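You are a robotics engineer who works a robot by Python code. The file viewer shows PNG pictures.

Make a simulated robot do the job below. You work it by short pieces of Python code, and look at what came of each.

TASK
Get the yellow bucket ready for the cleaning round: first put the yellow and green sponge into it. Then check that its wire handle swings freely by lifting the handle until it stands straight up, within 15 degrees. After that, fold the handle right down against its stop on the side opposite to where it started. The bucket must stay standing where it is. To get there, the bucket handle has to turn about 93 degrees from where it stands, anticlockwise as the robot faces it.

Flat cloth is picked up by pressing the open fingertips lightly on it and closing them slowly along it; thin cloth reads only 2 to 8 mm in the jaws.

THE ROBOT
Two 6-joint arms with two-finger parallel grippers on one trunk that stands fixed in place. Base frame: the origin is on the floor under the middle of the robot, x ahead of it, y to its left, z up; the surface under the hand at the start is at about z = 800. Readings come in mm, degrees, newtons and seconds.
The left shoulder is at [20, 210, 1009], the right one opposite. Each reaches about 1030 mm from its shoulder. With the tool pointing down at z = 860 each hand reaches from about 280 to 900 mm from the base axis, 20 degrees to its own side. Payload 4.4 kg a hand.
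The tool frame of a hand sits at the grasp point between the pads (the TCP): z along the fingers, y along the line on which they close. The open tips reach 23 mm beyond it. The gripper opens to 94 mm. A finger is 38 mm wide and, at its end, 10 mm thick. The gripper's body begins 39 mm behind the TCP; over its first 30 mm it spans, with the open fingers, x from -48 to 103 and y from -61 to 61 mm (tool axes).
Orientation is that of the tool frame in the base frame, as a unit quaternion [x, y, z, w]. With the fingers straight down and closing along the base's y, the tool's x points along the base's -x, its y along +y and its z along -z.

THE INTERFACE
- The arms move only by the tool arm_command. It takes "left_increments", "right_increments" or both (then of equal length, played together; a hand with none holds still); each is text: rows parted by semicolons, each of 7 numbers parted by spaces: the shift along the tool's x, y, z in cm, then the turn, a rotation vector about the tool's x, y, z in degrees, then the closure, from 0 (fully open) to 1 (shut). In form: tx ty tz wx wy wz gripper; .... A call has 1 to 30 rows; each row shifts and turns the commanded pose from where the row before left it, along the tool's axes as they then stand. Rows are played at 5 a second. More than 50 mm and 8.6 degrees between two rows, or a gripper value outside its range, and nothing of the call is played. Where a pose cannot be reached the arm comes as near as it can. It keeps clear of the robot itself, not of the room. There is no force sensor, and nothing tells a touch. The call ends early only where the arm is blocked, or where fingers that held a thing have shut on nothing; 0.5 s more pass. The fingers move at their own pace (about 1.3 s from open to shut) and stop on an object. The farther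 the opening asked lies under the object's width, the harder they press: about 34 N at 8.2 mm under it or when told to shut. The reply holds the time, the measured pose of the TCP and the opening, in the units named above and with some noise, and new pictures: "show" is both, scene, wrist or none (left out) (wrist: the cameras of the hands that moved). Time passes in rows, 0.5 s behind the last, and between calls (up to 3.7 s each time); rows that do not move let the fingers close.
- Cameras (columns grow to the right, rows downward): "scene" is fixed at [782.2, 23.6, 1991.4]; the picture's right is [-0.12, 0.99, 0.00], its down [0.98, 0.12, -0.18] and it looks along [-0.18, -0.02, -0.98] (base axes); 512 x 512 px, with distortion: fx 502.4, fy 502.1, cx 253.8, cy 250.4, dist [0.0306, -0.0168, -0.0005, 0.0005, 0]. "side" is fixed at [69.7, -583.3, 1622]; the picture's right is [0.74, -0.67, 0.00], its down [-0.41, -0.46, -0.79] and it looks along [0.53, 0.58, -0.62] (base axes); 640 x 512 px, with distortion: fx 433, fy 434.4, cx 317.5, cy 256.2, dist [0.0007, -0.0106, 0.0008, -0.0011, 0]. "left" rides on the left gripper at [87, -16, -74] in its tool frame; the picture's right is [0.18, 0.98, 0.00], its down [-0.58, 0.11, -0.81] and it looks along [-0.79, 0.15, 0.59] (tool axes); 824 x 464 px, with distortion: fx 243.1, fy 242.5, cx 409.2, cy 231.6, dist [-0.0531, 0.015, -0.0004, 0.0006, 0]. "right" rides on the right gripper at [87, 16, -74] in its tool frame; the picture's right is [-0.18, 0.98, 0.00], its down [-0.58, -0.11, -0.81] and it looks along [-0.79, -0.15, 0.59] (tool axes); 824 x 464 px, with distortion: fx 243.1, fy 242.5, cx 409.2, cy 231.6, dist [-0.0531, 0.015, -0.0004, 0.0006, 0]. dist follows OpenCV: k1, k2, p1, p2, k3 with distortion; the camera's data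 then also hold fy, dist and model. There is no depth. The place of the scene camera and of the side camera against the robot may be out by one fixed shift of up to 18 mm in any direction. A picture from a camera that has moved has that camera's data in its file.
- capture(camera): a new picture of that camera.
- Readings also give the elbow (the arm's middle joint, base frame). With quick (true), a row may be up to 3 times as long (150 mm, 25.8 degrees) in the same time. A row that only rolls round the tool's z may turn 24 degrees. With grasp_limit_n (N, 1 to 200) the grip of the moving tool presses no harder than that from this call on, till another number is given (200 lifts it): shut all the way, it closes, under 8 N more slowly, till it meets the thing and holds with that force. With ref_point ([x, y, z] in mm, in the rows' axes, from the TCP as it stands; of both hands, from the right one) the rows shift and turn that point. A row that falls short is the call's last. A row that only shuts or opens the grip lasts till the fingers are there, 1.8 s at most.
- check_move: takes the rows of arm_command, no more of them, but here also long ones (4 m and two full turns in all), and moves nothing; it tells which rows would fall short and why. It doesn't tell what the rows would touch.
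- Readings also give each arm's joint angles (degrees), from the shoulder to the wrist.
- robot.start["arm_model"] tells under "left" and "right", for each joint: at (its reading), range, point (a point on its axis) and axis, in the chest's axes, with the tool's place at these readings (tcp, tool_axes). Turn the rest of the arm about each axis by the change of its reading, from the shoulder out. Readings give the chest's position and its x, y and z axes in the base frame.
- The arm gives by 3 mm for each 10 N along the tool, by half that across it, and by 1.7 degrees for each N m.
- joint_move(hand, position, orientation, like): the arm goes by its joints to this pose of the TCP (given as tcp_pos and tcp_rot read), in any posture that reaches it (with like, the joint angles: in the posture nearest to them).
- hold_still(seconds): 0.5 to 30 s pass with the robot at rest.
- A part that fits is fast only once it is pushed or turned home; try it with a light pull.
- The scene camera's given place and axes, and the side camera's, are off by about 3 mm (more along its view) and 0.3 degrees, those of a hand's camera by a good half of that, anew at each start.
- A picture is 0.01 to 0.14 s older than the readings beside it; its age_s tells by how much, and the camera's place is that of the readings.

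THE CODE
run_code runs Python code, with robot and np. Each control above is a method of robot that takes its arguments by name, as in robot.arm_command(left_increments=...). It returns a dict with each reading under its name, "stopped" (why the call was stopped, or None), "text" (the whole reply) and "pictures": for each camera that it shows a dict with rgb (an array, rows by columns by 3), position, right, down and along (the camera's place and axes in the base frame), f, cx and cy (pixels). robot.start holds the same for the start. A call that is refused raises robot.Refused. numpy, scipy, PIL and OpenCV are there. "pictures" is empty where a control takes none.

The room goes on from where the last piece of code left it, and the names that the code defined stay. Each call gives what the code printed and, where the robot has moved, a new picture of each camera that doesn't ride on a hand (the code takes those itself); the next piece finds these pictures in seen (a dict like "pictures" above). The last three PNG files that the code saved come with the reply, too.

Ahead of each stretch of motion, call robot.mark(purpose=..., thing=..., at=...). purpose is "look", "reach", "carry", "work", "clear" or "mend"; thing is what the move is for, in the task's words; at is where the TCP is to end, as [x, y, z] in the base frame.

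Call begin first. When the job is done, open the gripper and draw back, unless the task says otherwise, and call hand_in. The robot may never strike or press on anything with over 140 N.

Request:
begin()

```text
The code runs in /workdir/runs/start0.
clock: 0.0
left_tcp_pos: [480.9, 220.9, 1400.7]
left_tcp_rot: [-0.025, 1.0, 0.001, 0.001]
left_width: 94.0
left_joint angles: [-29.5, 10.7, 0.0, 75.6, -17.9, 103.3, 29.7]
left_elbow: [129.7, 305.6, 1456.0]
right_tcp_pos: [430.8, -123.7, 1425.6]
right_tcp_rot: [-0.025, 1.0, 0.0, 0.0]
right_width: 93.9
right_joint angles: [-42.5, 10.8, 0.0, 76.5, -15.2, 106.0, 37.0]
right_elbow: [114.5, -281.8, 1462.1]
chest position: [-0.2, 0.7, 1009.2]
chest axes: [[1.0, 0.0, 0.0], [0.0, 1.0, 0.0], [0.0, 0.0, 1.0]]
at 0 s; pictures: scene, side
```

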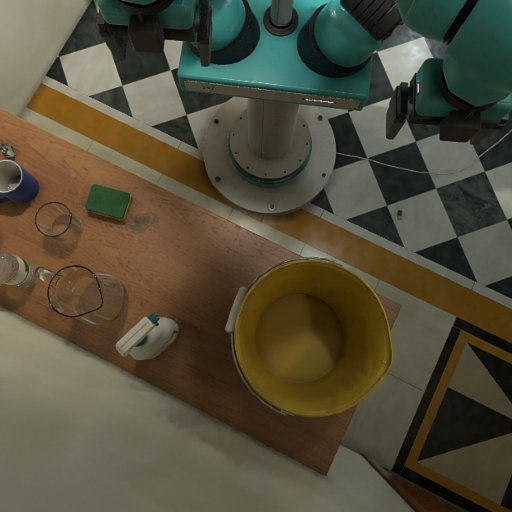

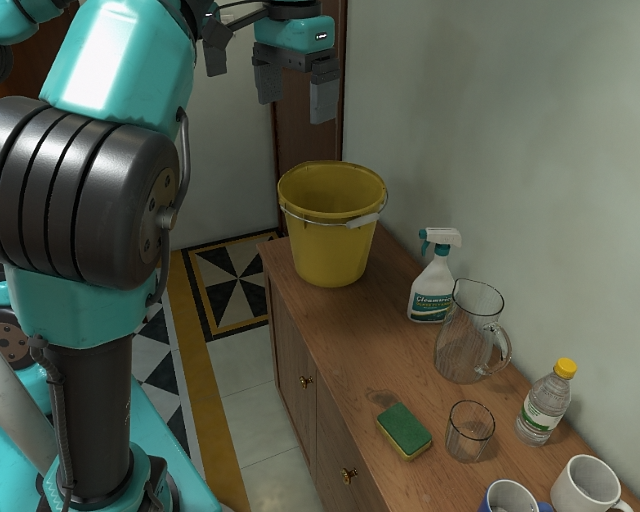

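```python
import cv2
from PIL import Image
from scipy.spatial.transform import Rotation as R
print(robot.start.keys())
print(robot.start['arm_model'])
P={}
for c in ['scene','side','left','right']:
    r=robot.capture(camera=c)
    P[c]=r['pictures'][c]
    print(c,{k:v for k,v in P[c].items() if k!='rgb'})
def crop(p,x0,y0,x1,y1,s,name):
    im=p['rgb'] if isinstance(p,dict) else p
    im=cv2.resize(im[y0:y1,x0:x1],None,fx=s,fy=s,interpolation=cv2.INTER_CUBIC)
    Image.fromarray(im).save(name)
crop(P['scene'],210,240,410,440,5,'a.png')
crop(P['side'],260,140,420,300,6,'b.png')
Image.fromarray(np.vstack([P['left']['rgb'],P['right']['rgb']])).save('c.png')
```

```text
dict_keys(['stopped', 'text', 'clock', 'left_tcp_pos', 'left_tcp_rot', 'left_width', 'left_joint angles', 'left_elbow', 'right_tcp_pos', 'right_tcp_rot', 'right_width', 'right_joint angles', 'right_elbow', 'chest position', 'chest axes', 'pictures', 'arm_model'])
{'left': {'at': [-29.51, 10.68, 0.0, 75.58, -17.86, 103.3, 29.71], 'range': [[-129.0, 129.0], [-84.0, 118.0], [0.0, 0.0], [2.0, 147.0], [-164.0, 164.0], [-115.0, 115.0], [-172.0, 172.0]], 'point': [[20.0, 148.4, -167.7], [20.0, 209.6, 0.0], [42.6, 244.9, 133.9], [130.5, 305.8, 445.9], [231.1, 269.0, 511.2], [481.7, 221.4, 569.1], [481.7, 221.4, 499.1]], 'axis': [[0.0, 0.3429, 0.9394], [0.4926, 0.8175, -0.2984], [0.0, 0.0, 0.0], [0.4926, 0.8175, -0.2984], [-0.8684, 0.4394, -0.2298], [0.4514, 0.8923, 0.0001], [0.0002, -0.0002, 1.0]], 'slides': [False, False, False, False, False, False, False], 'tcp': [481.7, 221.4, 392.1], 'tool_axes': [[-0.9988, -0.0501, 0.0002], [-0.0501, 0.9987, 0.0002], [-0.0002, 0.0002, -1.0]]}, 'right': {'at': [-42.46, 10.8, 0.0, 76.53, -15.25, 105.96, 37.02], 'range': [[-129.0, 129.0], [-84.0, 118.0], [0.0, 0.0], [2.0, 147.0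], [-164.0, 164.0], [-115.0, 115.0], [-172.0, 172.0]], 'point': [[20.0, -148.4, -167.7], [20.0, -209.6, 0.0], [39.4, -240.2, 135.5], [114.4, -283.4, 453.9], [200.3, -225.4, 524.5], [431.3, -124.0, 593.7], [431.3, -124.0, 523.7]], 'axis': [[0.0, 0.3429, -0.9394], [-0.6751, 0.693, 0.253], [0.0, 0.0, 0.0], [-0.6751, 0.693, 0.253], [0.737, 0.6175, 0.2749], [-0.6423, 0.7665, 0.0001], [0.0, 0.0001, -1.0]], 'slides': [False, False, False, False, False, False, False], 'tcp': [431.3, -124.0, 416.7], 'tool_axes': [[-0.9987, -0.0513, 0.0], [-0.0513, 0.9987, 0.0001], [0.0, 0.0001, -1.0]]}}
scene {'position': array([ 782.2,   23.6, 1991.4]), 'right': array([-0.1227,  0.9924,  0.    ]), 'down': array([ 0.9756,  0.1206, -0.1835]), 'along': array([-0.1822, -0.0225, -0.983 ]), 'f': 502.4, 'cx': 253.8, 'cy': 250.4, 'fy': 502.1, 'dist': array([ 0.0306, -0.0168, -0.0005,  0.0005,  0.    ]), 'model': 'radial', 'age_s': 0.099}
side {'position': array([  69.7, -583.3, 1622. ]), 'right': array([ 0.7427, -0.6697,  0.    ]), 'down': array([-0.4143, -0.4594, -0.7857]), 'along': array([ 0.5262,  0.5835, -0.6186]), 'f': 433.0, 'cx': 317.5, 'cy': 256.2, 'fy': 434.4, 'dist': array([ 0.0007, -0.0106,  0.0008, -0.0011,  0.    ]), 'model': 'radial', 'age_s': 0.078}
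left {'position': array([ 395.5,  200.2, 1475.3]), 'right': array([-0.2322,  0.9727,  0.0014]), 'down': array([0.5765, 0.1364, 0.8056]), 'along': array([ 0.7834,  0.1879, -0.5925]), 'f': 243.1, 'cx': 409.2, 'cy': 231.6, 'fy': 242.5, 'dist': array([-0.0531,  0.015 , -0.0004,  0.0006,  0.    ]), 'model': 'radial', 'age_s': 0.079}
right {'position': array([ 343.6, -111.6, 1501.6]), 'right': array([ 0.1346,  0.9909, -0.0016]), 'down': array([ 0.5854, -0.0782,  0.807 ]), 'along': array([ 0.7996, -0.1096, -0.5905]), 'f': 243.1, 'cx': 409.2, 'cy': 231.6, 'fy': 242.5, 'dist': array([-0.0531,  0.015 , -0.0004,  0.0006,  0.    ]), 'model': 'radial', 'age_s': 0.099}
at 0 s; pictures: a.png, b.png, c.png
```

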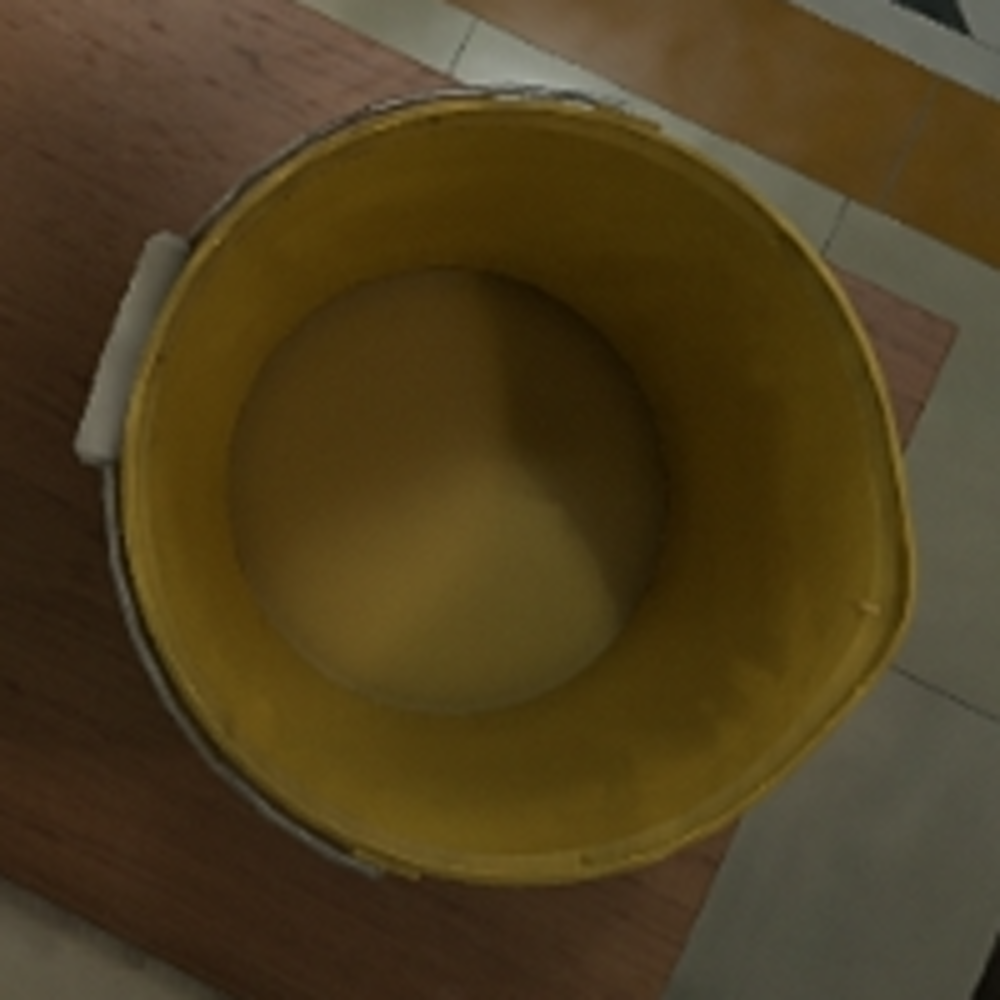

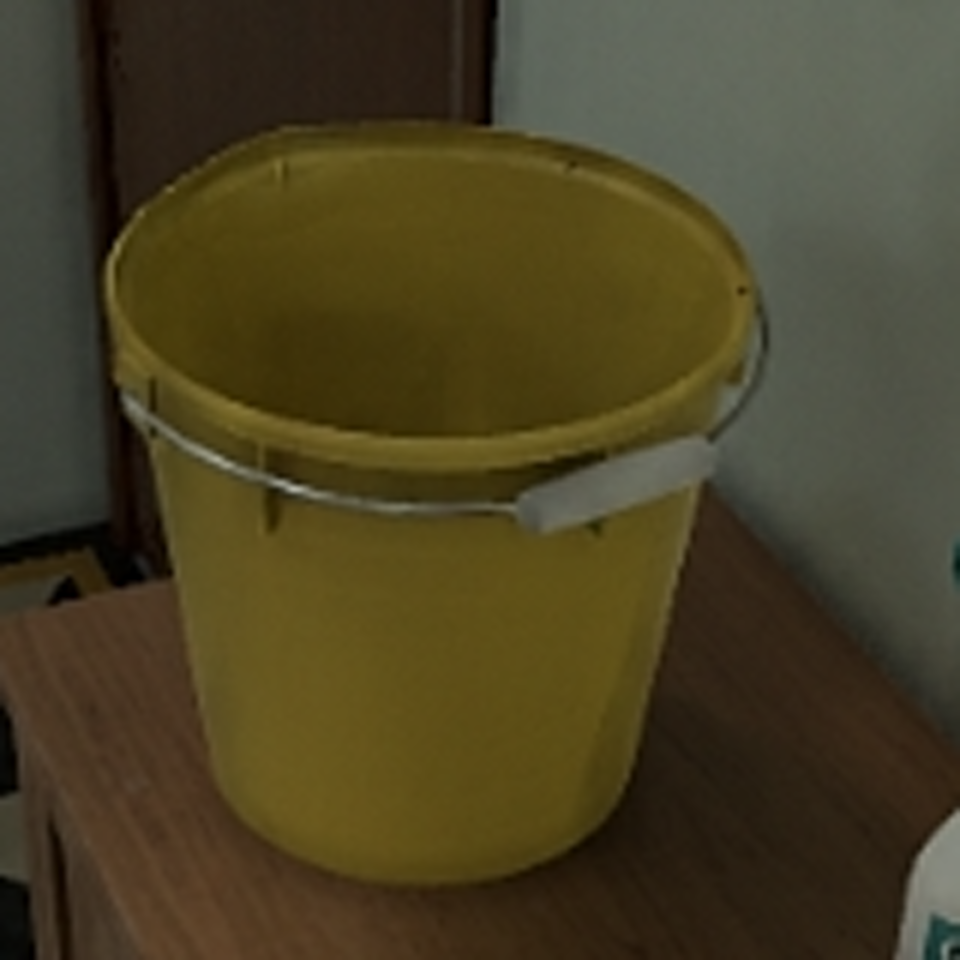

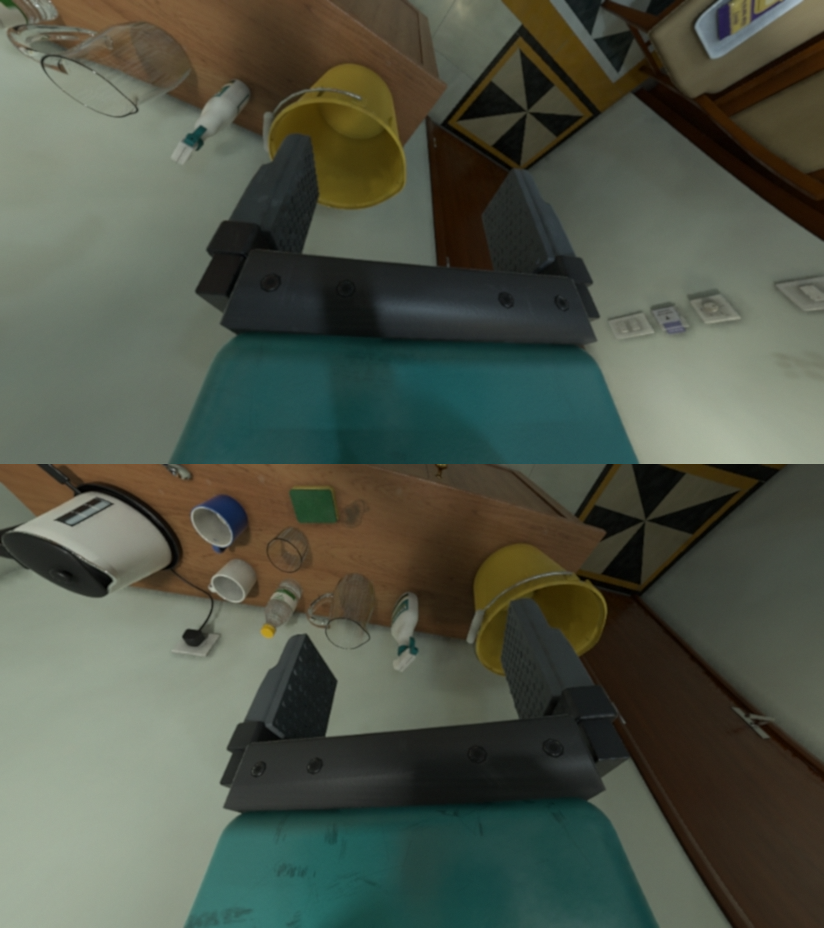

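```python
def Kmat(p): return np.array([[p['f'],0,p['cx']],[0,p.get('fy',p['f']),p['cy']],[0,0,1.]])
def Rc(p):
    M=np.array([p['right'],p['down'],p['along']]); u,s,vt=np.linalg.svd(M); return u@vt
def ray(p,uv):
    n=cv2.undistortPointsIter(np.array([[uv]],float),Kmat(p),np.array(p['dist'],float),None,None,(3,100,1e-9))[0,0]
    d=Rc(p).T@np.array([n[0],n[1],1]); return np.array(p['position'],float),d/np.linalg.norm(d)
def proj(p,X):
    X=np.atleast_2d(np.array(X,float)); Y=(X-p['position'])@Rc(p).T
    return cv2.projectPoints(Y,np.zeros(3),np.zeros(3),Kmat(p),np.array(p['dist'],float))[0][:,0]
def onz(p,uv,z):
    o,d=ray(p,uv); return o+d*(z-o[2])/d[2]
def tri(obs):
    A=np.zeros((3,3));b=np.zeros(3);rs=[ray(p,uv) for p,uv in obs]
    for o,d in rs:
        M=np.eye(3)-np.outer(d,d);A+=M;b+=M@o
    X=np.linalg.solve(A,b)
    return X,[round(float(np.linalg.norm(np.cross(X-o,d))),1) for o,d in rs]
def cropa(p,x0,y0,x1,y1,s,g=0.75):
    im=p['rgb'] if isinstance(p,dict) else p
    im=cv2.resize(im[y0:y1,x0:x1],None,fx=s,fy=s,interpolation=cv2.INTER_CUBIC)
    return (255*(im/255.)**g).astype(np.uint8)
def save(im,n): Image.fromarray(im).save(n)
def un(u,v,x0,y0,s): return (x0+(u+.5)/s-.5,y0+(v+.5)/s-.5)
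save(np.hstack([cropa(P['scene'],75,170,145,240,7),cropa(P['side'],368,395,438,465,7),cropa(P['right'],280,5,350,75,7)]),'a.png')
save(cropa(P['left'],250,50,420,220,6),'b.png')
save(cropa(P['right'],455,65,625,225,6),'c.png')
```

```text
at 0 s; pictures: a.png, b.png, c.png
```

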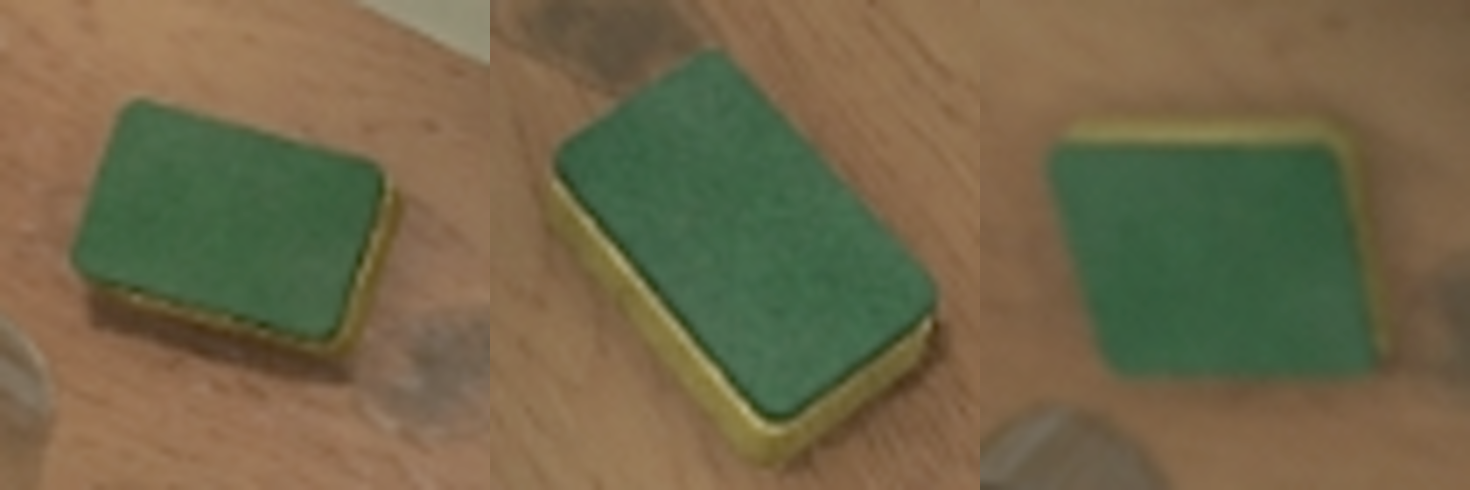

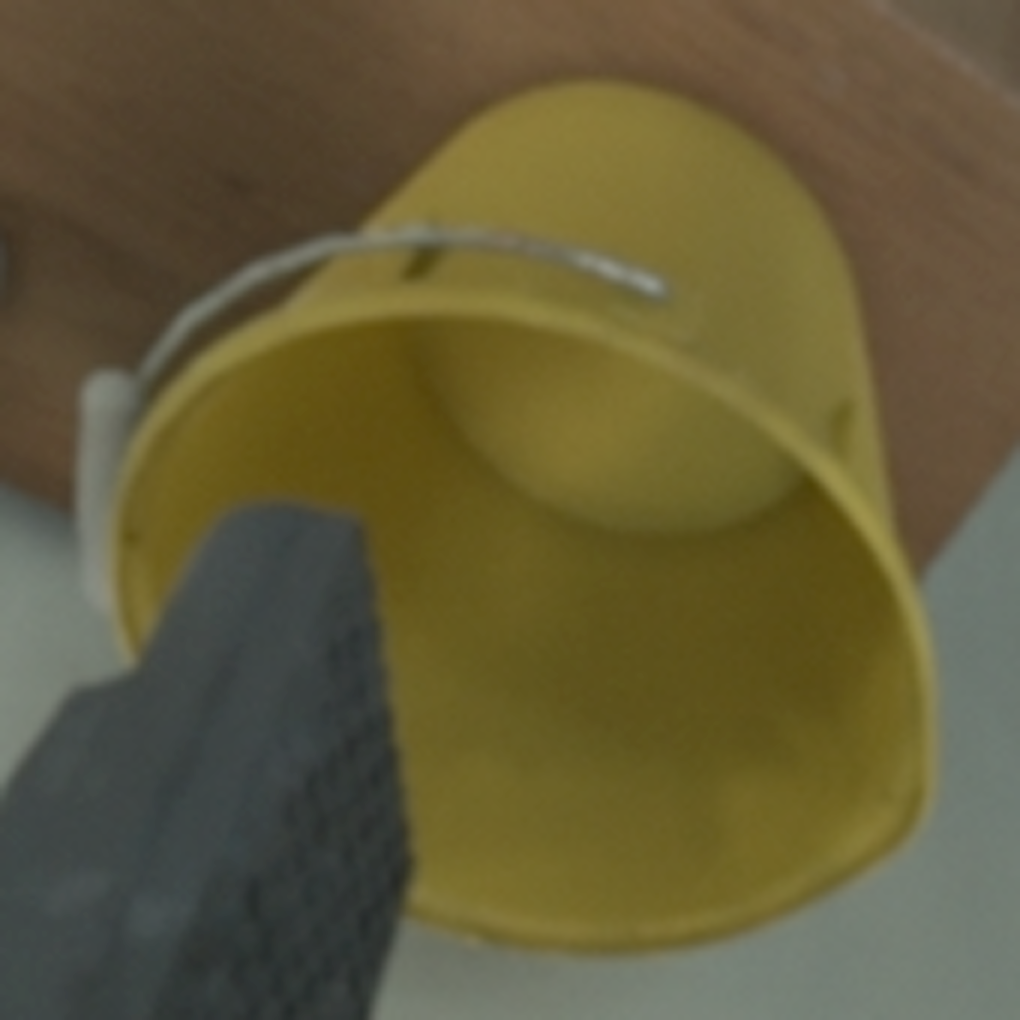

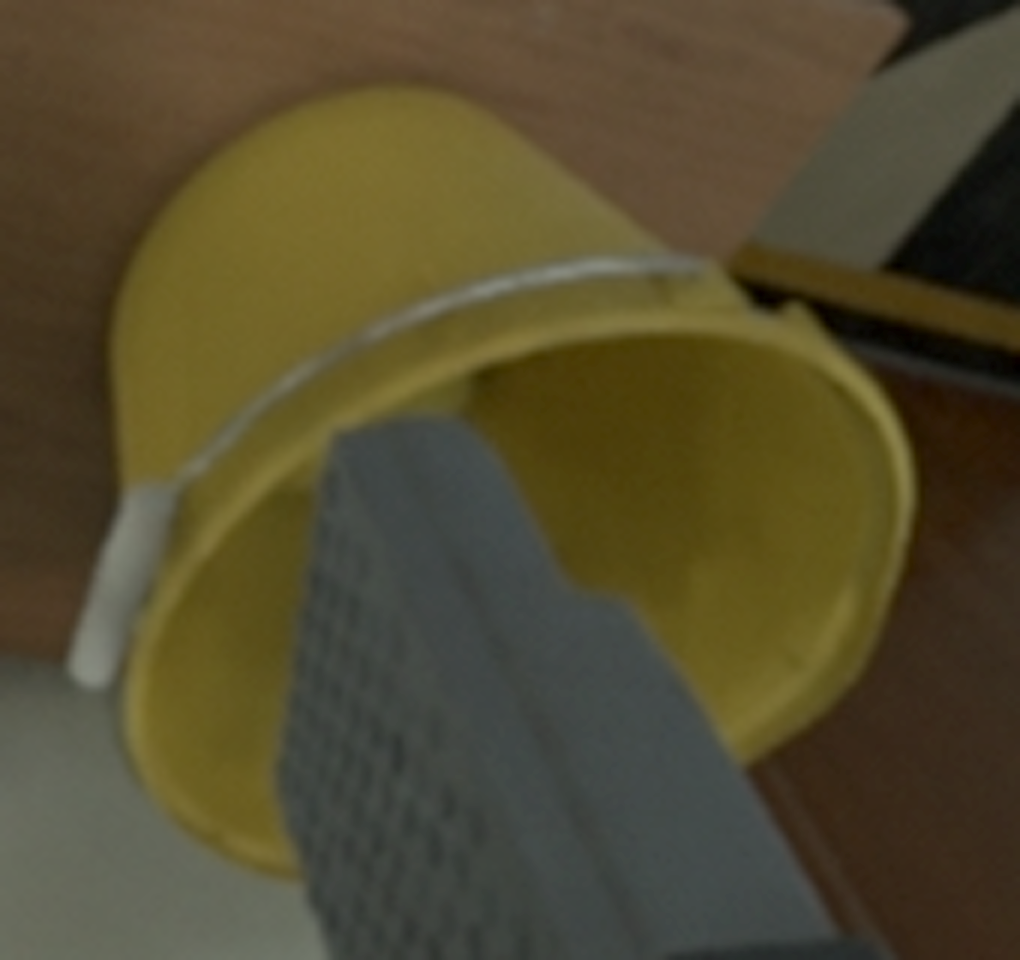

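```python
from scipy.optimize import least_squares
obs={
'A':{'scene':un(124,92,75,170,7),'side':un(285,432,368,395,7),'right':un(63,143,280,5,7)},
'B':{'scene':un(394,165,75,170,7),'side':un(55,160,368,395,7),'right':un(356,145,280,5,7)},
'C':{'scene':un(337,345,75,170,7),'side':un(222,38,368,395,7),'right':un(405,376,280,5,7)},
'D':{'scene':un(63,272,75,170,7),'side':un(458,298,368,395,7),'right':un(130,380,280,5,7)},
'gn':{'scene':un(172,238,210,240,5),'side':un(530,513,260,140,6),'left':un(112,385,250,50,6),'right':un(152,492,455,65,6)},
'gf':{'scene':un(94,457,210,240,5),'side':un(708,453,260,140,6),'right':un(90,678,455,65,6)},
'pn':{'side':un(125,402,260,140,6),'left':un(662,291,250,50,6),'right':un(702,268,455,65,6)},
'sp':{'scene':un(868,607,210,240,5),'side':un(282,170,260,140,6),'right':un(797,660,455,65,6)},
'tc':{'scene':un(958,327,210,240,5),'side':(257,245),'right':un(910,17,455,65,6),'left':(447,85)},
}
for k,o in obs.items():
    print(k,*tri([(P[c],uv) for c,uv in o.items()]), tri([(P[c],uv) for c,uv in o.items() if c in('scene','side')]) if 'scene' in o else '')
def shifted(p,s): q=dict(p);q['position']=np.array(p['position'])+s;return q
keys=list(obs)
def res(x):
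    r=[]
    for i,k in enumerate(keys):
        X=x[9+3*i:12+3*i]
        for c,uv in obs[k].items():
            p=P[c]
            if c=='scene':p=shifted(p,x[:3]+x[3:6])
            if c=='side':p=shifted(p,x[:3]+x[6:9])
            r+=list((proj(p,X)[0]-uv)/0.6)
    return np.r_[r,x[:3]/10,x[3:9]/5]
x0=np.r_[np.zeros(9),np.concatenate([tri([(P[c],uv) for c,uv in obs[k].items()])[0] for k in keys])]
s=least_squares(res,x0);np.set_printoptions(precision=2,suppress=True)
print(s.x[:9],s.cost)
for i,k in enumerate(keys):print(k,s.x[9+3*i:12+3*i])
```

```text
A [ 454.76556709 -398.26633205  843.66465459] [5.1, 4.8, 8.5] (array([ 456.25151455, -401.2132122 ,  850.54317552]), [0.1, 0.1])
B [ 468.42725769 -305.63093919  844.42241915] [2.8, 4.4, 6.5] (array([ 470.1472863 , -307.94592108,  848.79097265]), [0.8, 0.8])
C [ 532.07282297 -313.18719556  845.44816011] [3.6, 5.0, 7.7] (array([ 534.25906769, -315.44511309,  850.75903251]), [0.3, 0.3])
D [ 518.72280229 -407.43826804  844.16769903] [4.7, 4.4, 7.8] (array([ 520.28583466, -409.66280844,  850.44663613]), [0.4, 0.4])
gn [ 678.27576496   -4.21360185 1044.66226265] [3.7, 10.9, 7.9, 4.9] (array([ 681.46588636,   -8.49891633, 1055.45136913]), [1.4, 1.4])
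gf [ 763.44708318  -23.7968207  1049.79866513] [2.3, 6.2, 7.6] (array([ 764.9355735 ,  -26.53482064, 1055.47234584]), [1.1, 1.1])
pn [ 608.16898326  161.49878437 1051.89755555] [8.8, 6.2, 2.7] 
sp [ 781.66156932  259.09303948 1060.26679036] [1.1, 7.8, 8.6] (array([ 783.72026061,  256.02342039, 1067.78353823]), [1.4, 1.4])
tc [647.37234488 356.57295208 805.11583308] [2.2, 12.2, 3.7, 10.5] (array([653.00645414, 350.72116813, 813.74027317]), [3.6, 3.6])
[ -6.44   4.88 -11.4    0.91   0.94  -3.59  -2.52   0.28   0.74] 24.095905125867088
A [ 450.95 -394.85  834.11]
B [ 464.79 -302.16  834.31]
C [ 528.29 -309.49  836.21]
D [ 514.71 -403.68  835.44]
gn [ 674.69   -1.68 1040.75]
gf [ 759.08  -19.85 1043.6 ]
pn [ 606.05  163.27 1046.35]
sp [ 777.22  262.31 1054.19]
tc [644.38 359.88 797.95]
at 0 s; pictures: none, as the robot has not moved
```

```python
SH={'scene':s.x[:3]+s.x[3:6],'side':s.x[:3]+s.x[6:9]}
def cap(c,n=4):
    ps=[robot.capture(camera=c)['pictures'][c] for i in range(n)]
    q=dict(ps[0]); q['rgb']=np.mean([p['rgb'] for p in ps],0).round().astype(np.uint8)
    for k in ['position','right','down','along']: q[k]=np.mean([p[k] for p in ps],0)
    q['raw_position']=q['position'].copy()
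    if c in SH: q['position']=q['position']+SH[c]
    return q
P0={c:cap(c,6) for c in ['scene','side','left','right']}
for c in P0: print(c,P0[c]['position'],P0[c]['along'])
def overlay(p,box,sc,curves,g=0.75,dots=True):
    im=cropa(p,*box,sc,g).copy()
    for X,col in curves:
        uv=(proj(p,X)-box[:2]+.5)*sc-.5
        for u in uv:
            if np.all(np.abs(u)<5000): cv2.circle(im,(int(round(u[0])),int(round(u[1]))),2,col,-1)
    return im
# rim centre line points
rim={'scene':[un(u,v,210,240,5) for u,v in [(500,103),(400,113),(300,163),(210,248),(150,360),(127,480),(140,600),(200,720),(290,812),(420,866),(520,876),(700,160),(790,232)]],
'side':[un(u,v,260,140,6) for u,v in [(113,290),(150,355),(230,408),(330,438),(420,446),(520,438),(620,412),(700,365),(748,300),(720,225),(650,178)]],
'left':[un(u,v,250,50,6) for u,v in [(118,560),(135,460),(200,375),(300,322),(430,303),(560,322),(700,378),(800,455),(880,555),(145,660)]],
'right':[un(u,v,455,65,6) for u,v in [(135,700),(170,590),(250,490),(330,430),(450,368),(570,332),(680,322),(790,342),(870,395),(180,810),(260,865)]]}
def circ(cx,cy,z,r,n=90):
    t=np.linspace(0,2*np.pi,n);return np.c_[cx+r*np.cos(t),cy+r*np.sin(t),np.full(n,z)]
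def rr(x): return np.array([np.linalg.norm(onz(P0[c],uv,x[2])[:2]-x[:2])-x[3] for c in rim for uv in rim[c]])
f=least_squares(rr,[740,134,1070,133],loss='soft_l1');print(f.x,rr(f.x))
BC=f.x
for u,v in [(830,262),(880,380),(905,480),(915,560),(910,610),(895,655),(850,715),(780,785),(700,845),(600,878)]:
    X=onz(P0['scene'],un(u,v,210,240,5),BC[2]);d=X[:2]-BC[:2];print('spout',np.degrees(np.arctan2(d[1],d[0])).round(1),np.linalg.norm(d).round(1))
save(np.hstack([cropa(P0['scene'],0,170,200,380,4),cropa(P0['side'],395,210,595,490,3)]),'a.png')
save(cropa(P0['side'],170,0,370,140,5),'b.png')
```

```text
scene [ 776.67   29.42 1976.41] [-0.18 -0.02 -0.98]
side [  60.74 -578.14 1611.34] [ 0.53  0.58 -0.62]
left [ 395.5  200.2 1475.3] [ 0.78  0.19 -0.59]
right [ 343.6 -111.6 1501.6] [ 0.8  -0.11 -0.59]
[ 747.97  131.38 1065.94  136.28] [-0.56  1.34  0.16  0.03  0.54  2.    3.77  3.65  3.98  1.08 -0.4  -1.85
 -1.48 -0.89 -2.11 -0.5   0.69 -0.02 -2.1  -3.47 -4.6  -0.61  0.32 -0.77
 -2.    0.39  1.64  2.15  2.42  2.07  2.39  1.47  1.34 -5.91  0.71  0.71
  0.5  -0.9  -1.63 -1.48 -0.97 -0.25  0.78 -2.87 -1.89]
spout 130.7 139.3
spout 111.8 136.4
spout 96.8 139.0
spout 85.6 143.9
spout 78.8 145.7
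spout 72.2 145.8
spout 61.8 141.5
spout 47.6 138.6
spout 33.2 139.7
spout 18.0 139.0
at 0 s; pictures: a.png, b.png
```

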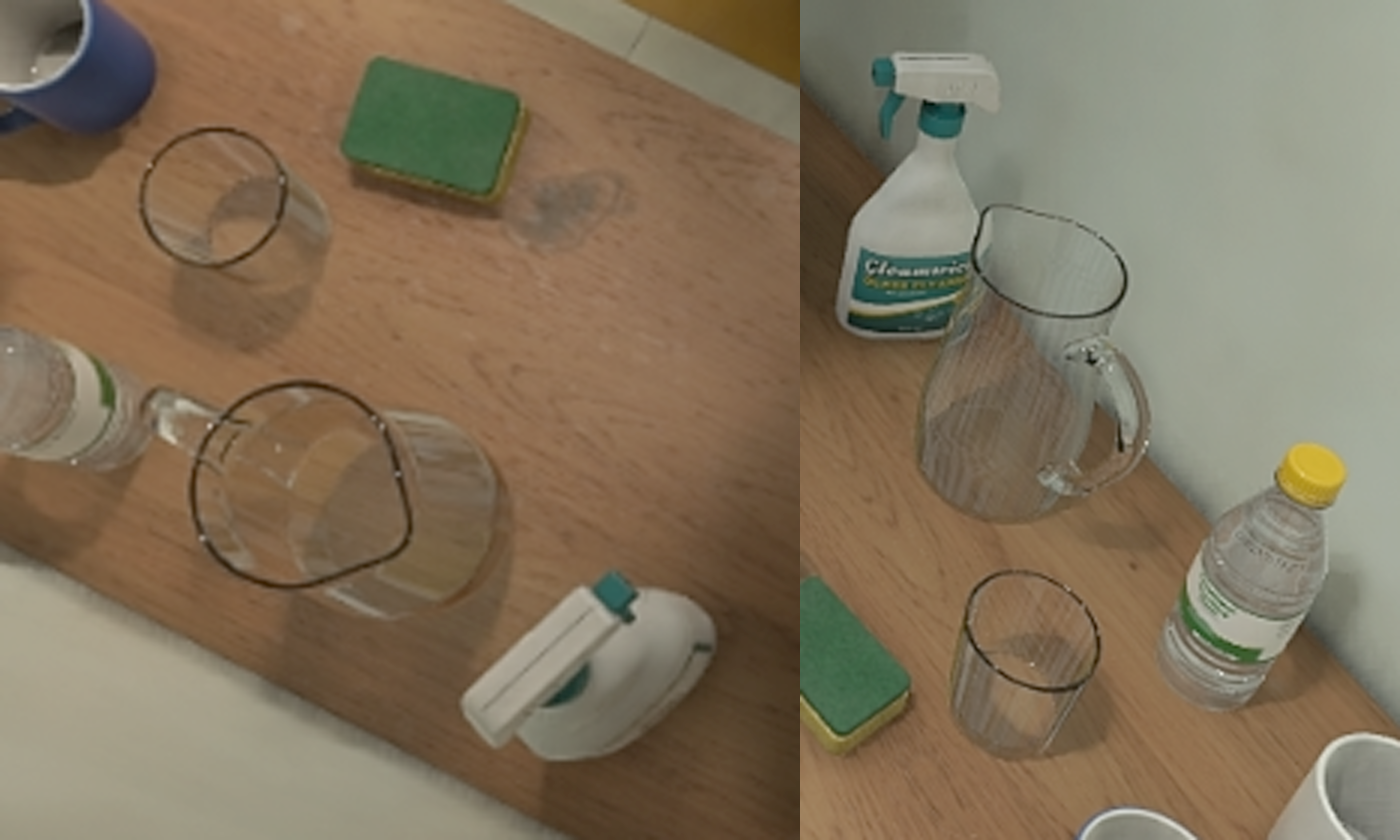

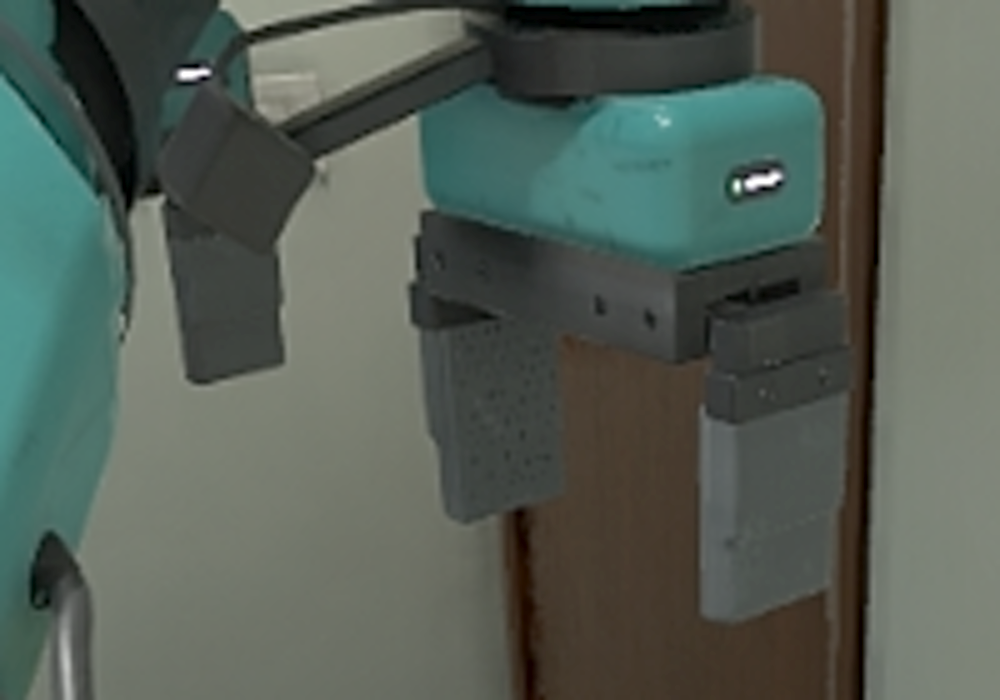

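```python
def t2(a,b): return tri([(P0['scene'],un(*a,0,170,4)),(P0['side'],un(b[0]-800,b[1],395,210,3))])
print('glass',t2((213,197),(1033,630)),'jug',t2((297,484),(1050,263)),'nozzle',t2((620,590),(880,62)),'spray back',t2((490,715),(990,60)))
print('wall',onz(P0['scene'],(0,309),800),onz(P0['scene'],(327,475),800))
AM=robot.start['arm_model'];CH=np.array(robot.start['chest position'])
def fk(h,q):
    m=AM[h];T=np.eye(4);pts=[]
    for i in range(7):
        a=np.array(m['axis'][i]);p=np.array(m['point'][i])
        pts.append((T@np.r_[p,1])[:3]+CH)
        if np.linalg.norm(a)<.5: continue
        Q=R.from_rotvec(a/np.linalg.norm(a)*np.radians(q[i]-m['at'][i])).as_matrix()
        E=np.eye(4);E[:3,:3]=Q;E[:3,3]=p-Q@p;T=T@E
    return (T@np.r_[m['tcp'],1])[:3]+CH,R.from_matrix(T[:3,:3]@np.array(m['tool_axes']).T),np.array(pts)
def ik(h,p,rot,q0):
    idx=[0,1,3,4,5,6];rg=np.array(AM[h]['range'])[idx]
    def f(x):
        q=np.zeros(7);q[idx]=x;a,b,_=fk(h,q);return np.r_[a-p,(b*rot.inv()).as_rotvec()*200]
    r=least_squares(f,np.clip(np.array(q0)[idx],rg[:,0]+.01,rg[:,1]-.01),bounds=(rg[:,0],rg[:,1]))
    q=np.zeros(7);q[idx]=r.x;return q,np.linalg.norm(r.fun)
def down(head):
    x=np.array([np.cos(np.radians(head)),np.sin(np.radians(head)),0]);z=np.array([0,0,-1.]);return R.from_matrix(np.c_[x,np.cross(z,x),z])
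last=robot.start
CMD={h:(np.array(last[h+'_tcp_pos']),R.from_quat(last[h+'_tcp_rot'])) for h in['left','right']}
q=AM['right']['at']
for p,hd in [((490,-352,1000),81.7),((490,-352,830),81.7),((520,-250,1130),90),((748,131,1130),120),((748,131,920),120)]:
    q,e=ik('right',np.array(p,float),down(hd),q);print(p,q,round(e,2),fk('right',q)[2][3:6].round(0).tolist())
```

```text
glass (array([ 560.16, -444.34,  893.85]), [0.2, 0.2]) jug (array([ 718.74, -325.87, 1012.83]), [0.8, 0.8]) nozzle (array([ 750.94, -152.26, 1070.24]), [0.2, 0.2]) spray back (array([ 813.14, -202.34, 1068.84]), [1.7, 1.7])
wall [ 768.15 -564.27  800.  ] [1035.41  222.61  800.  ]
(490, -352, 1000) [  1.87  16.53   0.   122.47 -29.41  44.26 118.31] 0.0 [[192.0, -364.0, 1417.0], [301.0, -346.0, 1357.0], [490.0, -352.0, 1177.0]]
(490, -352, 830) [ 11.79  32.36   0.   131.07 -59.13  23.03 142.77] 0.0 [[299.0, -392.0, 1340.0], [370.0, -371.0, 1239.0], [490.0, -352.0, 1007.0]]
(520, -250, 1130) [-14.71  14.2    0.   109.47 -21.78  63.37 115.77] 0.0 [[169.0, -324.0, 1439.0], [287.0, -284.0, 1420.0], [520.0, -250.0, 1307.0]]
(748, 131, 1130) [-34.76  73.93   0.    14.37 -17.05 101.59  92.54] 7.22 [[398.0, 7.0, 1184.0], [495.0, 55.0, 1249.0], [740.0, 127.0, 1305.0]]
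(748, 131, 920) [-30.39  71.72   0.    50.12 -18.39  69.62  98.59] 0.0 [[414.0, -29.0, 1190.0], [519.0, 39.0, 1185.0], [748.0, 131.0, 1097.0]]
at 0 s; pictures: none, as the robot has not moved
```

```python
from scipy.spatial.transform import Slerp
from scipy.interpolate import CubicSpline,PchipInterpolator
def rows_for(h,poses,grip):
    p,r=CMD[h];out=[];g=np.broadcast_to(grip,(len(poses),))
    for (p2,r2),gi in zip(poses,g):
        d=r.inv().apply(p2-p)/10;w=np.degrees((r.inv()*r2).as_rotvec())
        assert np.linalg.norm(d)<=4.99 and np.linalg.norm(w)<=8.59,(d,w)
        out.append(' '.join('%.4f'%v for v in [*d,*w,gi]));p,r=p2,r2
    return '; '.join(out)
def play(h,poses,grip,**kw):
    global last
    last=robot.arm_command(**{h+'_increments':rows_for(h,poses,grip)},**kw)
    CMD[h]=(np.array(poses[-1][0],float),poses[-1][1])
    mp=np.array(last[h+'_tcp_pos']);mr=R.from_quat(last[h+'_tcp_rot'])
    print(h,'stopped',last['stopped'],'pos',mp,'err',mp-CMD[h][0],'rot err',np.degrees((mr*CMD[h][1].inv()).as_rotvec()),'w',last[h+'_width'],'q',last[h+'_joint angles'],'t',last['clock'])
    return last
def check(h,poses,grip=0): print(robot.check_move(**{h+'_increments':rows_for(h,poses,grip)})['text'])
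def ease(n,a=0.25):
    t=(np.arange(n)+.5)/n;v=np.minimum(1,np.minimum(t,1-t)/a);return np.cumsum(v)/v.sum()
def bez(pts,t):
    pts=[np.array(p,float) for p in pts]
    while len(pts)>1: pts=[a*(1-t)+b*t for a,b in zip(pts,pts[1:])]
    return pts[0]
def bpath(h,ctrl,r1,n,rfrac=1.0):
    p0,r0=CMD[h];D=np.array([bez([p0]+list(ctrl),t) for t in np.linspace(0,1,300)])
    L=np.r_[0,np.cumsum(np.linalg.norm(np.diff(D,axis=0),axis=1))];L/=L[-1]
    sl=Slerp([0,1],R.concatenate([r0,r1]))
    return [(np.array([np.interp(u,L,D[:,k]) for k in range(3)]),sl(min(1,u/rfrac))) for u in ease(n)]
SG=np.array([491.2,-342.6,828])
path=bpath('right',[SG+[0,0,300],SG+[0,0,100]],down(81.7),18,0.95)
check('right',path)
robot.mark(purpose='reach',thing='yellow and green sponge',at=SG.tolist())
play('right',path,0)
W1=cap('right',3);save(cropa(W1,0,0,824,464,2),'a.png')
```

```text
every row is in reach
right stopped None pos [ 491.2 -341.3  928.4] err [0.  1.3 0.4] rot err [-0.07  0.09  0.27] w 93.9 q [4.3, 23.0, 0.0, 127.1, -37.7, 34.4, 126.0] t 4.1
at 4 s; pictures: scene, side, a.png
```

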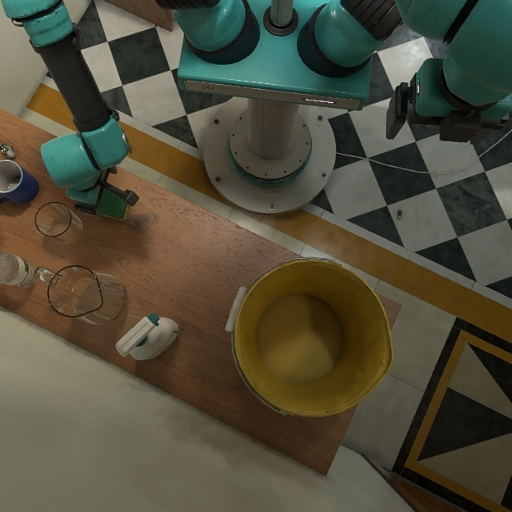

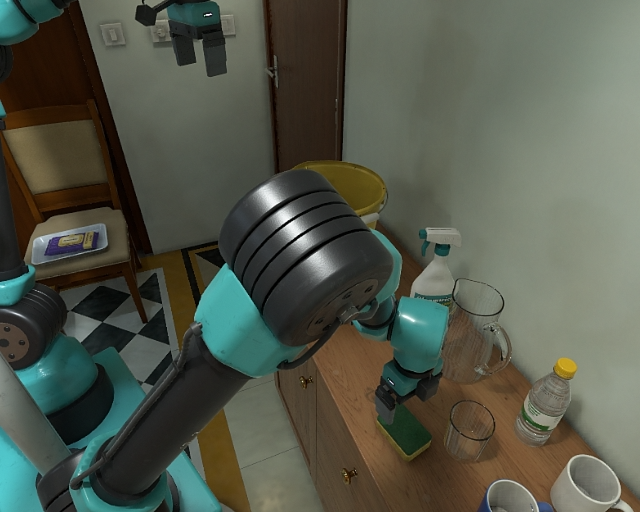

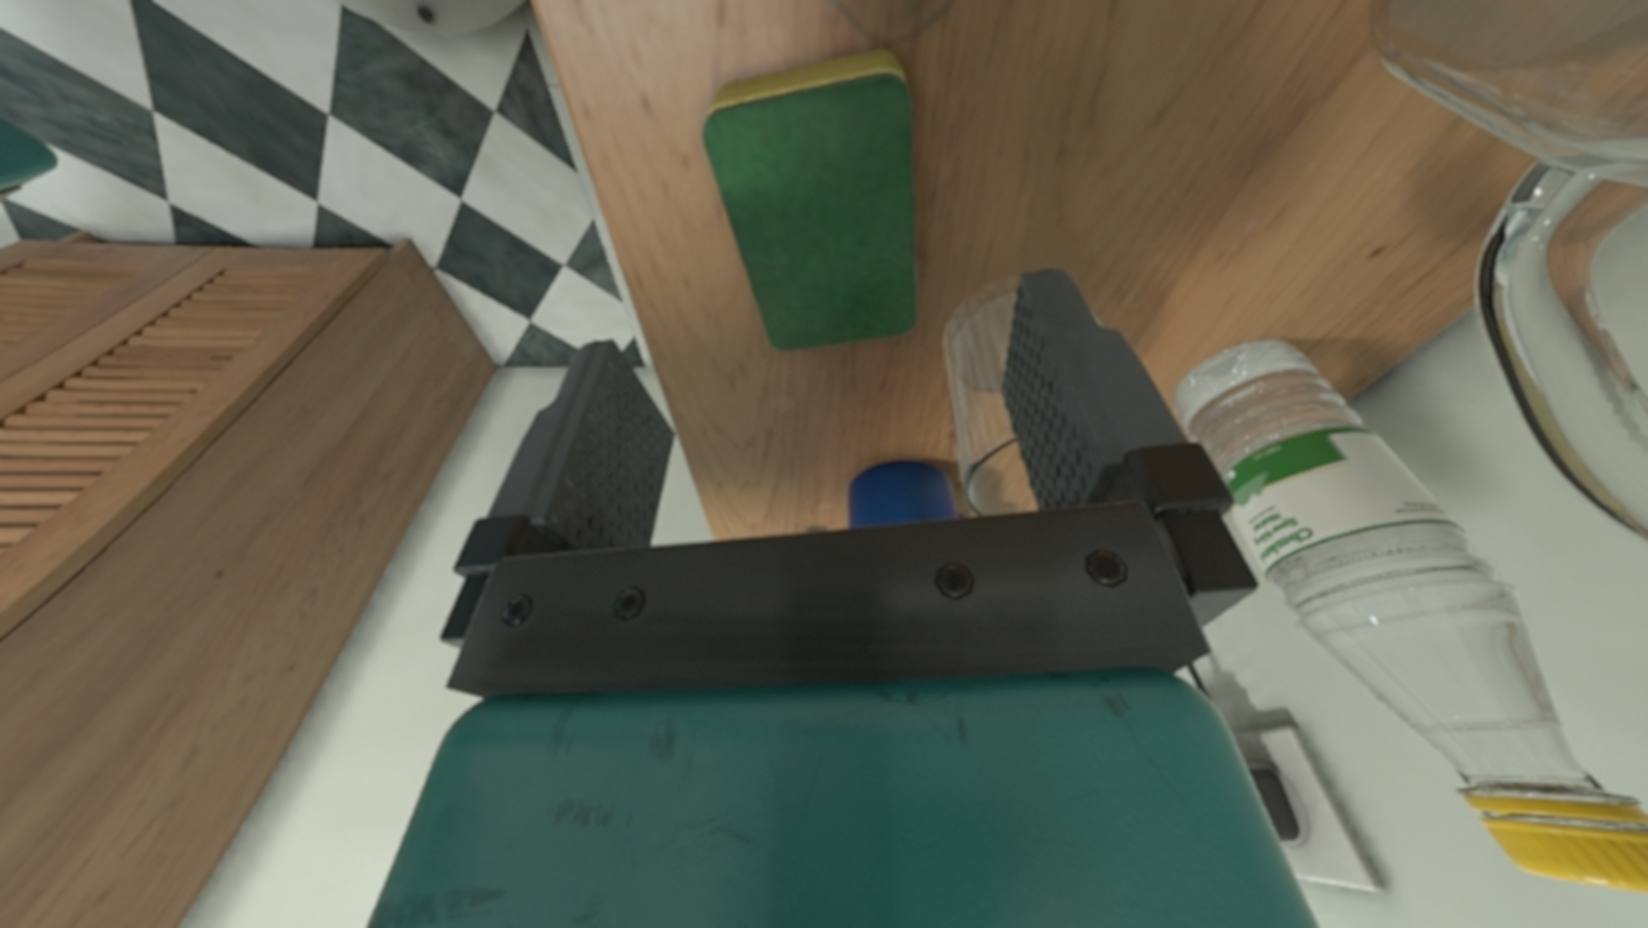

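```python
P['W1']=W1
for k,uv in {'B':(698,114),'C':(911,69),'D':(917,333),'A':(775,353)}.items():
    obs[k]['W1']=un(*uv,0,0,2);print(k,onz(W1,obs[k]['W1'],834),tri([(P[c],obs[k][c]) for c in['W1','right']]))
s=least_squares(res,s.x);print(s.x[:9],s.cost)
for i,k in enumerate(keys):print(k,s.x[9+3*i:12+3*i])
S1=cap('scene',3);D1=cap('side',3)
pts=fk('right',last['right_joint angles'])[2]
ax=np.vstack([np.linspace(pts[4],pts[5],27),np.linspace(pts[5],CMD['right'][0],18)])
save(np.hstack([overlay(S1,(0,0,160,230),4,[(ax,(255,0,0))]),overlay(D1,(330,240,490,470),4,[(ax,(255,0,0))])]),'a.png')
print(pts)
```

```text
B [ 468.47 -297.53  834.  ] (array([ 466.78, -301.42,  830.34]), [3.0, 3.0])
C [ 530.69 -306.88  834.  ] (array([ 531.07, -311.01,  826.89]), [2.0, 2.0])
D [ 516.45 -400.37  834.  ] (array([ 517.06, -407.66,  826.4 ]), [1.0, 1.0])
A [ 454.28 -391.39  834.  ] (array([ 452.27, -396.27,  828.44]), [0.5, 0.5])
[ -6.28   4.87 -13.15   2.38   2.12  -5.74  -3.95  -0.9    2.45] 42.04981447497873
A [ 452.15 -395.3   829.07]
B [ 466.27 -299.61  826.92]
C [ 530.86 -308.26  829.72]
D [ 516.28 -403.86  830.06]
gn [ 675.78   -1.39 1039.18]
gf [ 760.79  -18.87 1041.35]
pn [ 606.18  163.37 1045.76]
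sp [ 778.59  263.25 1052.58]
tc [645.46 361.07 795.31]
[[  19.8  -147.7   841.5 ]
 [  19.81 -208.9  1009.2 ]
 [  74.45 -257.06 1129.07]
 [ 239.66 -366.59 1392.84]
 [ 333.99 -344.95 1313.09]
 [ 492.3  -341.31 1104.87]
 [ 492.15 -341.56 1034.87]]
at 4 s; pictures: a.png
```

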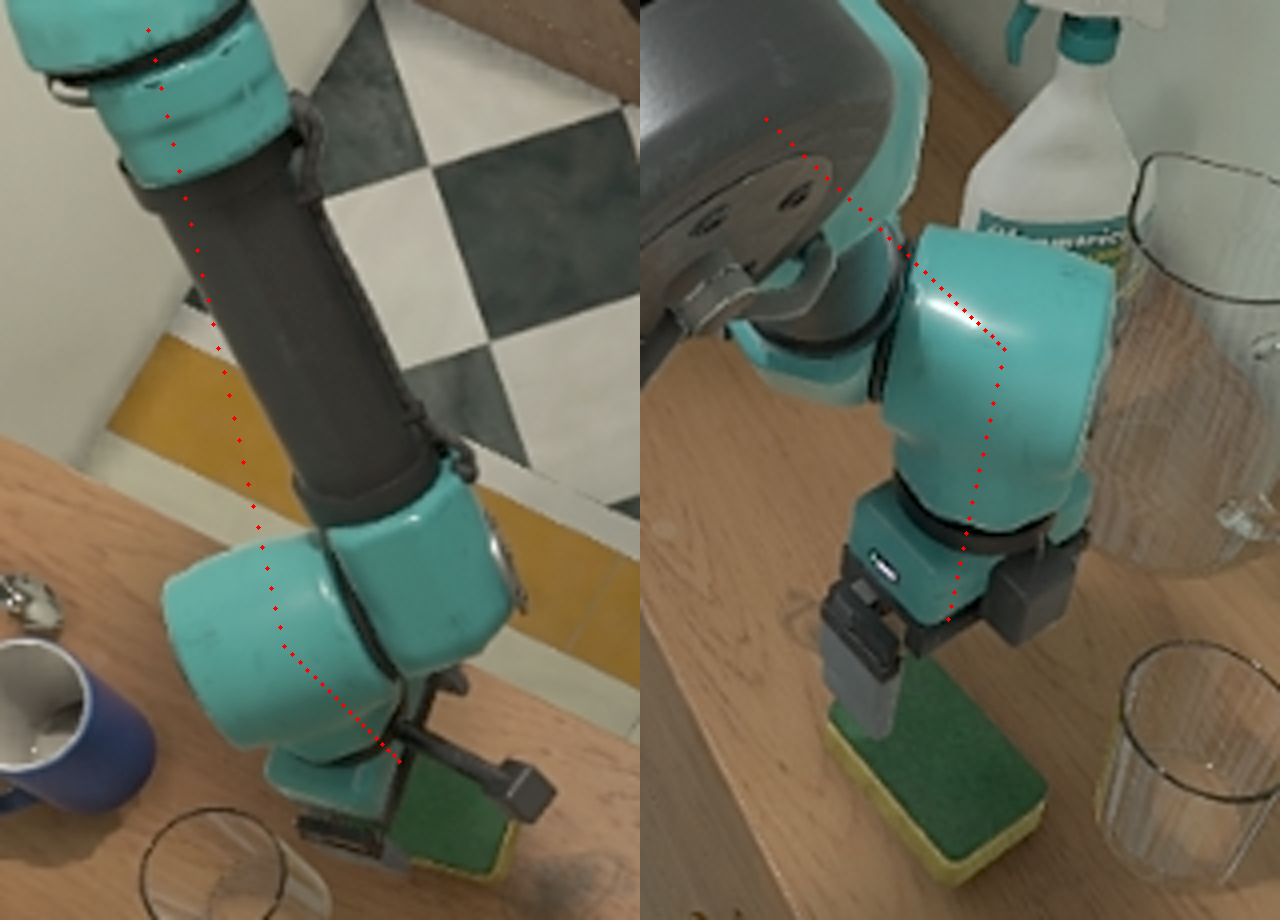

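```python
SG=np.array([492.5,-343.5,829])
path=bpath('right',[SG],down(81.5),6)
play('right',path+[path[-1]],[0]*6+[1],grasp_limit_n=12)
W2=cap('right',1);save(cropa(W2,0,0,824,464,1.5),'a.png')
```

```text
right stopped None pos [ 494.3 -342.8  828.8] err [ 1.8  0.7 -0.2] rot err [0.17 0.15 0.06] w 51.7 q [10.7, 32.9, 0.0, 130.8, -58.2, 23.1, 143.2] t 9.7
at 10 s; pictures: scene, side, a.png
```

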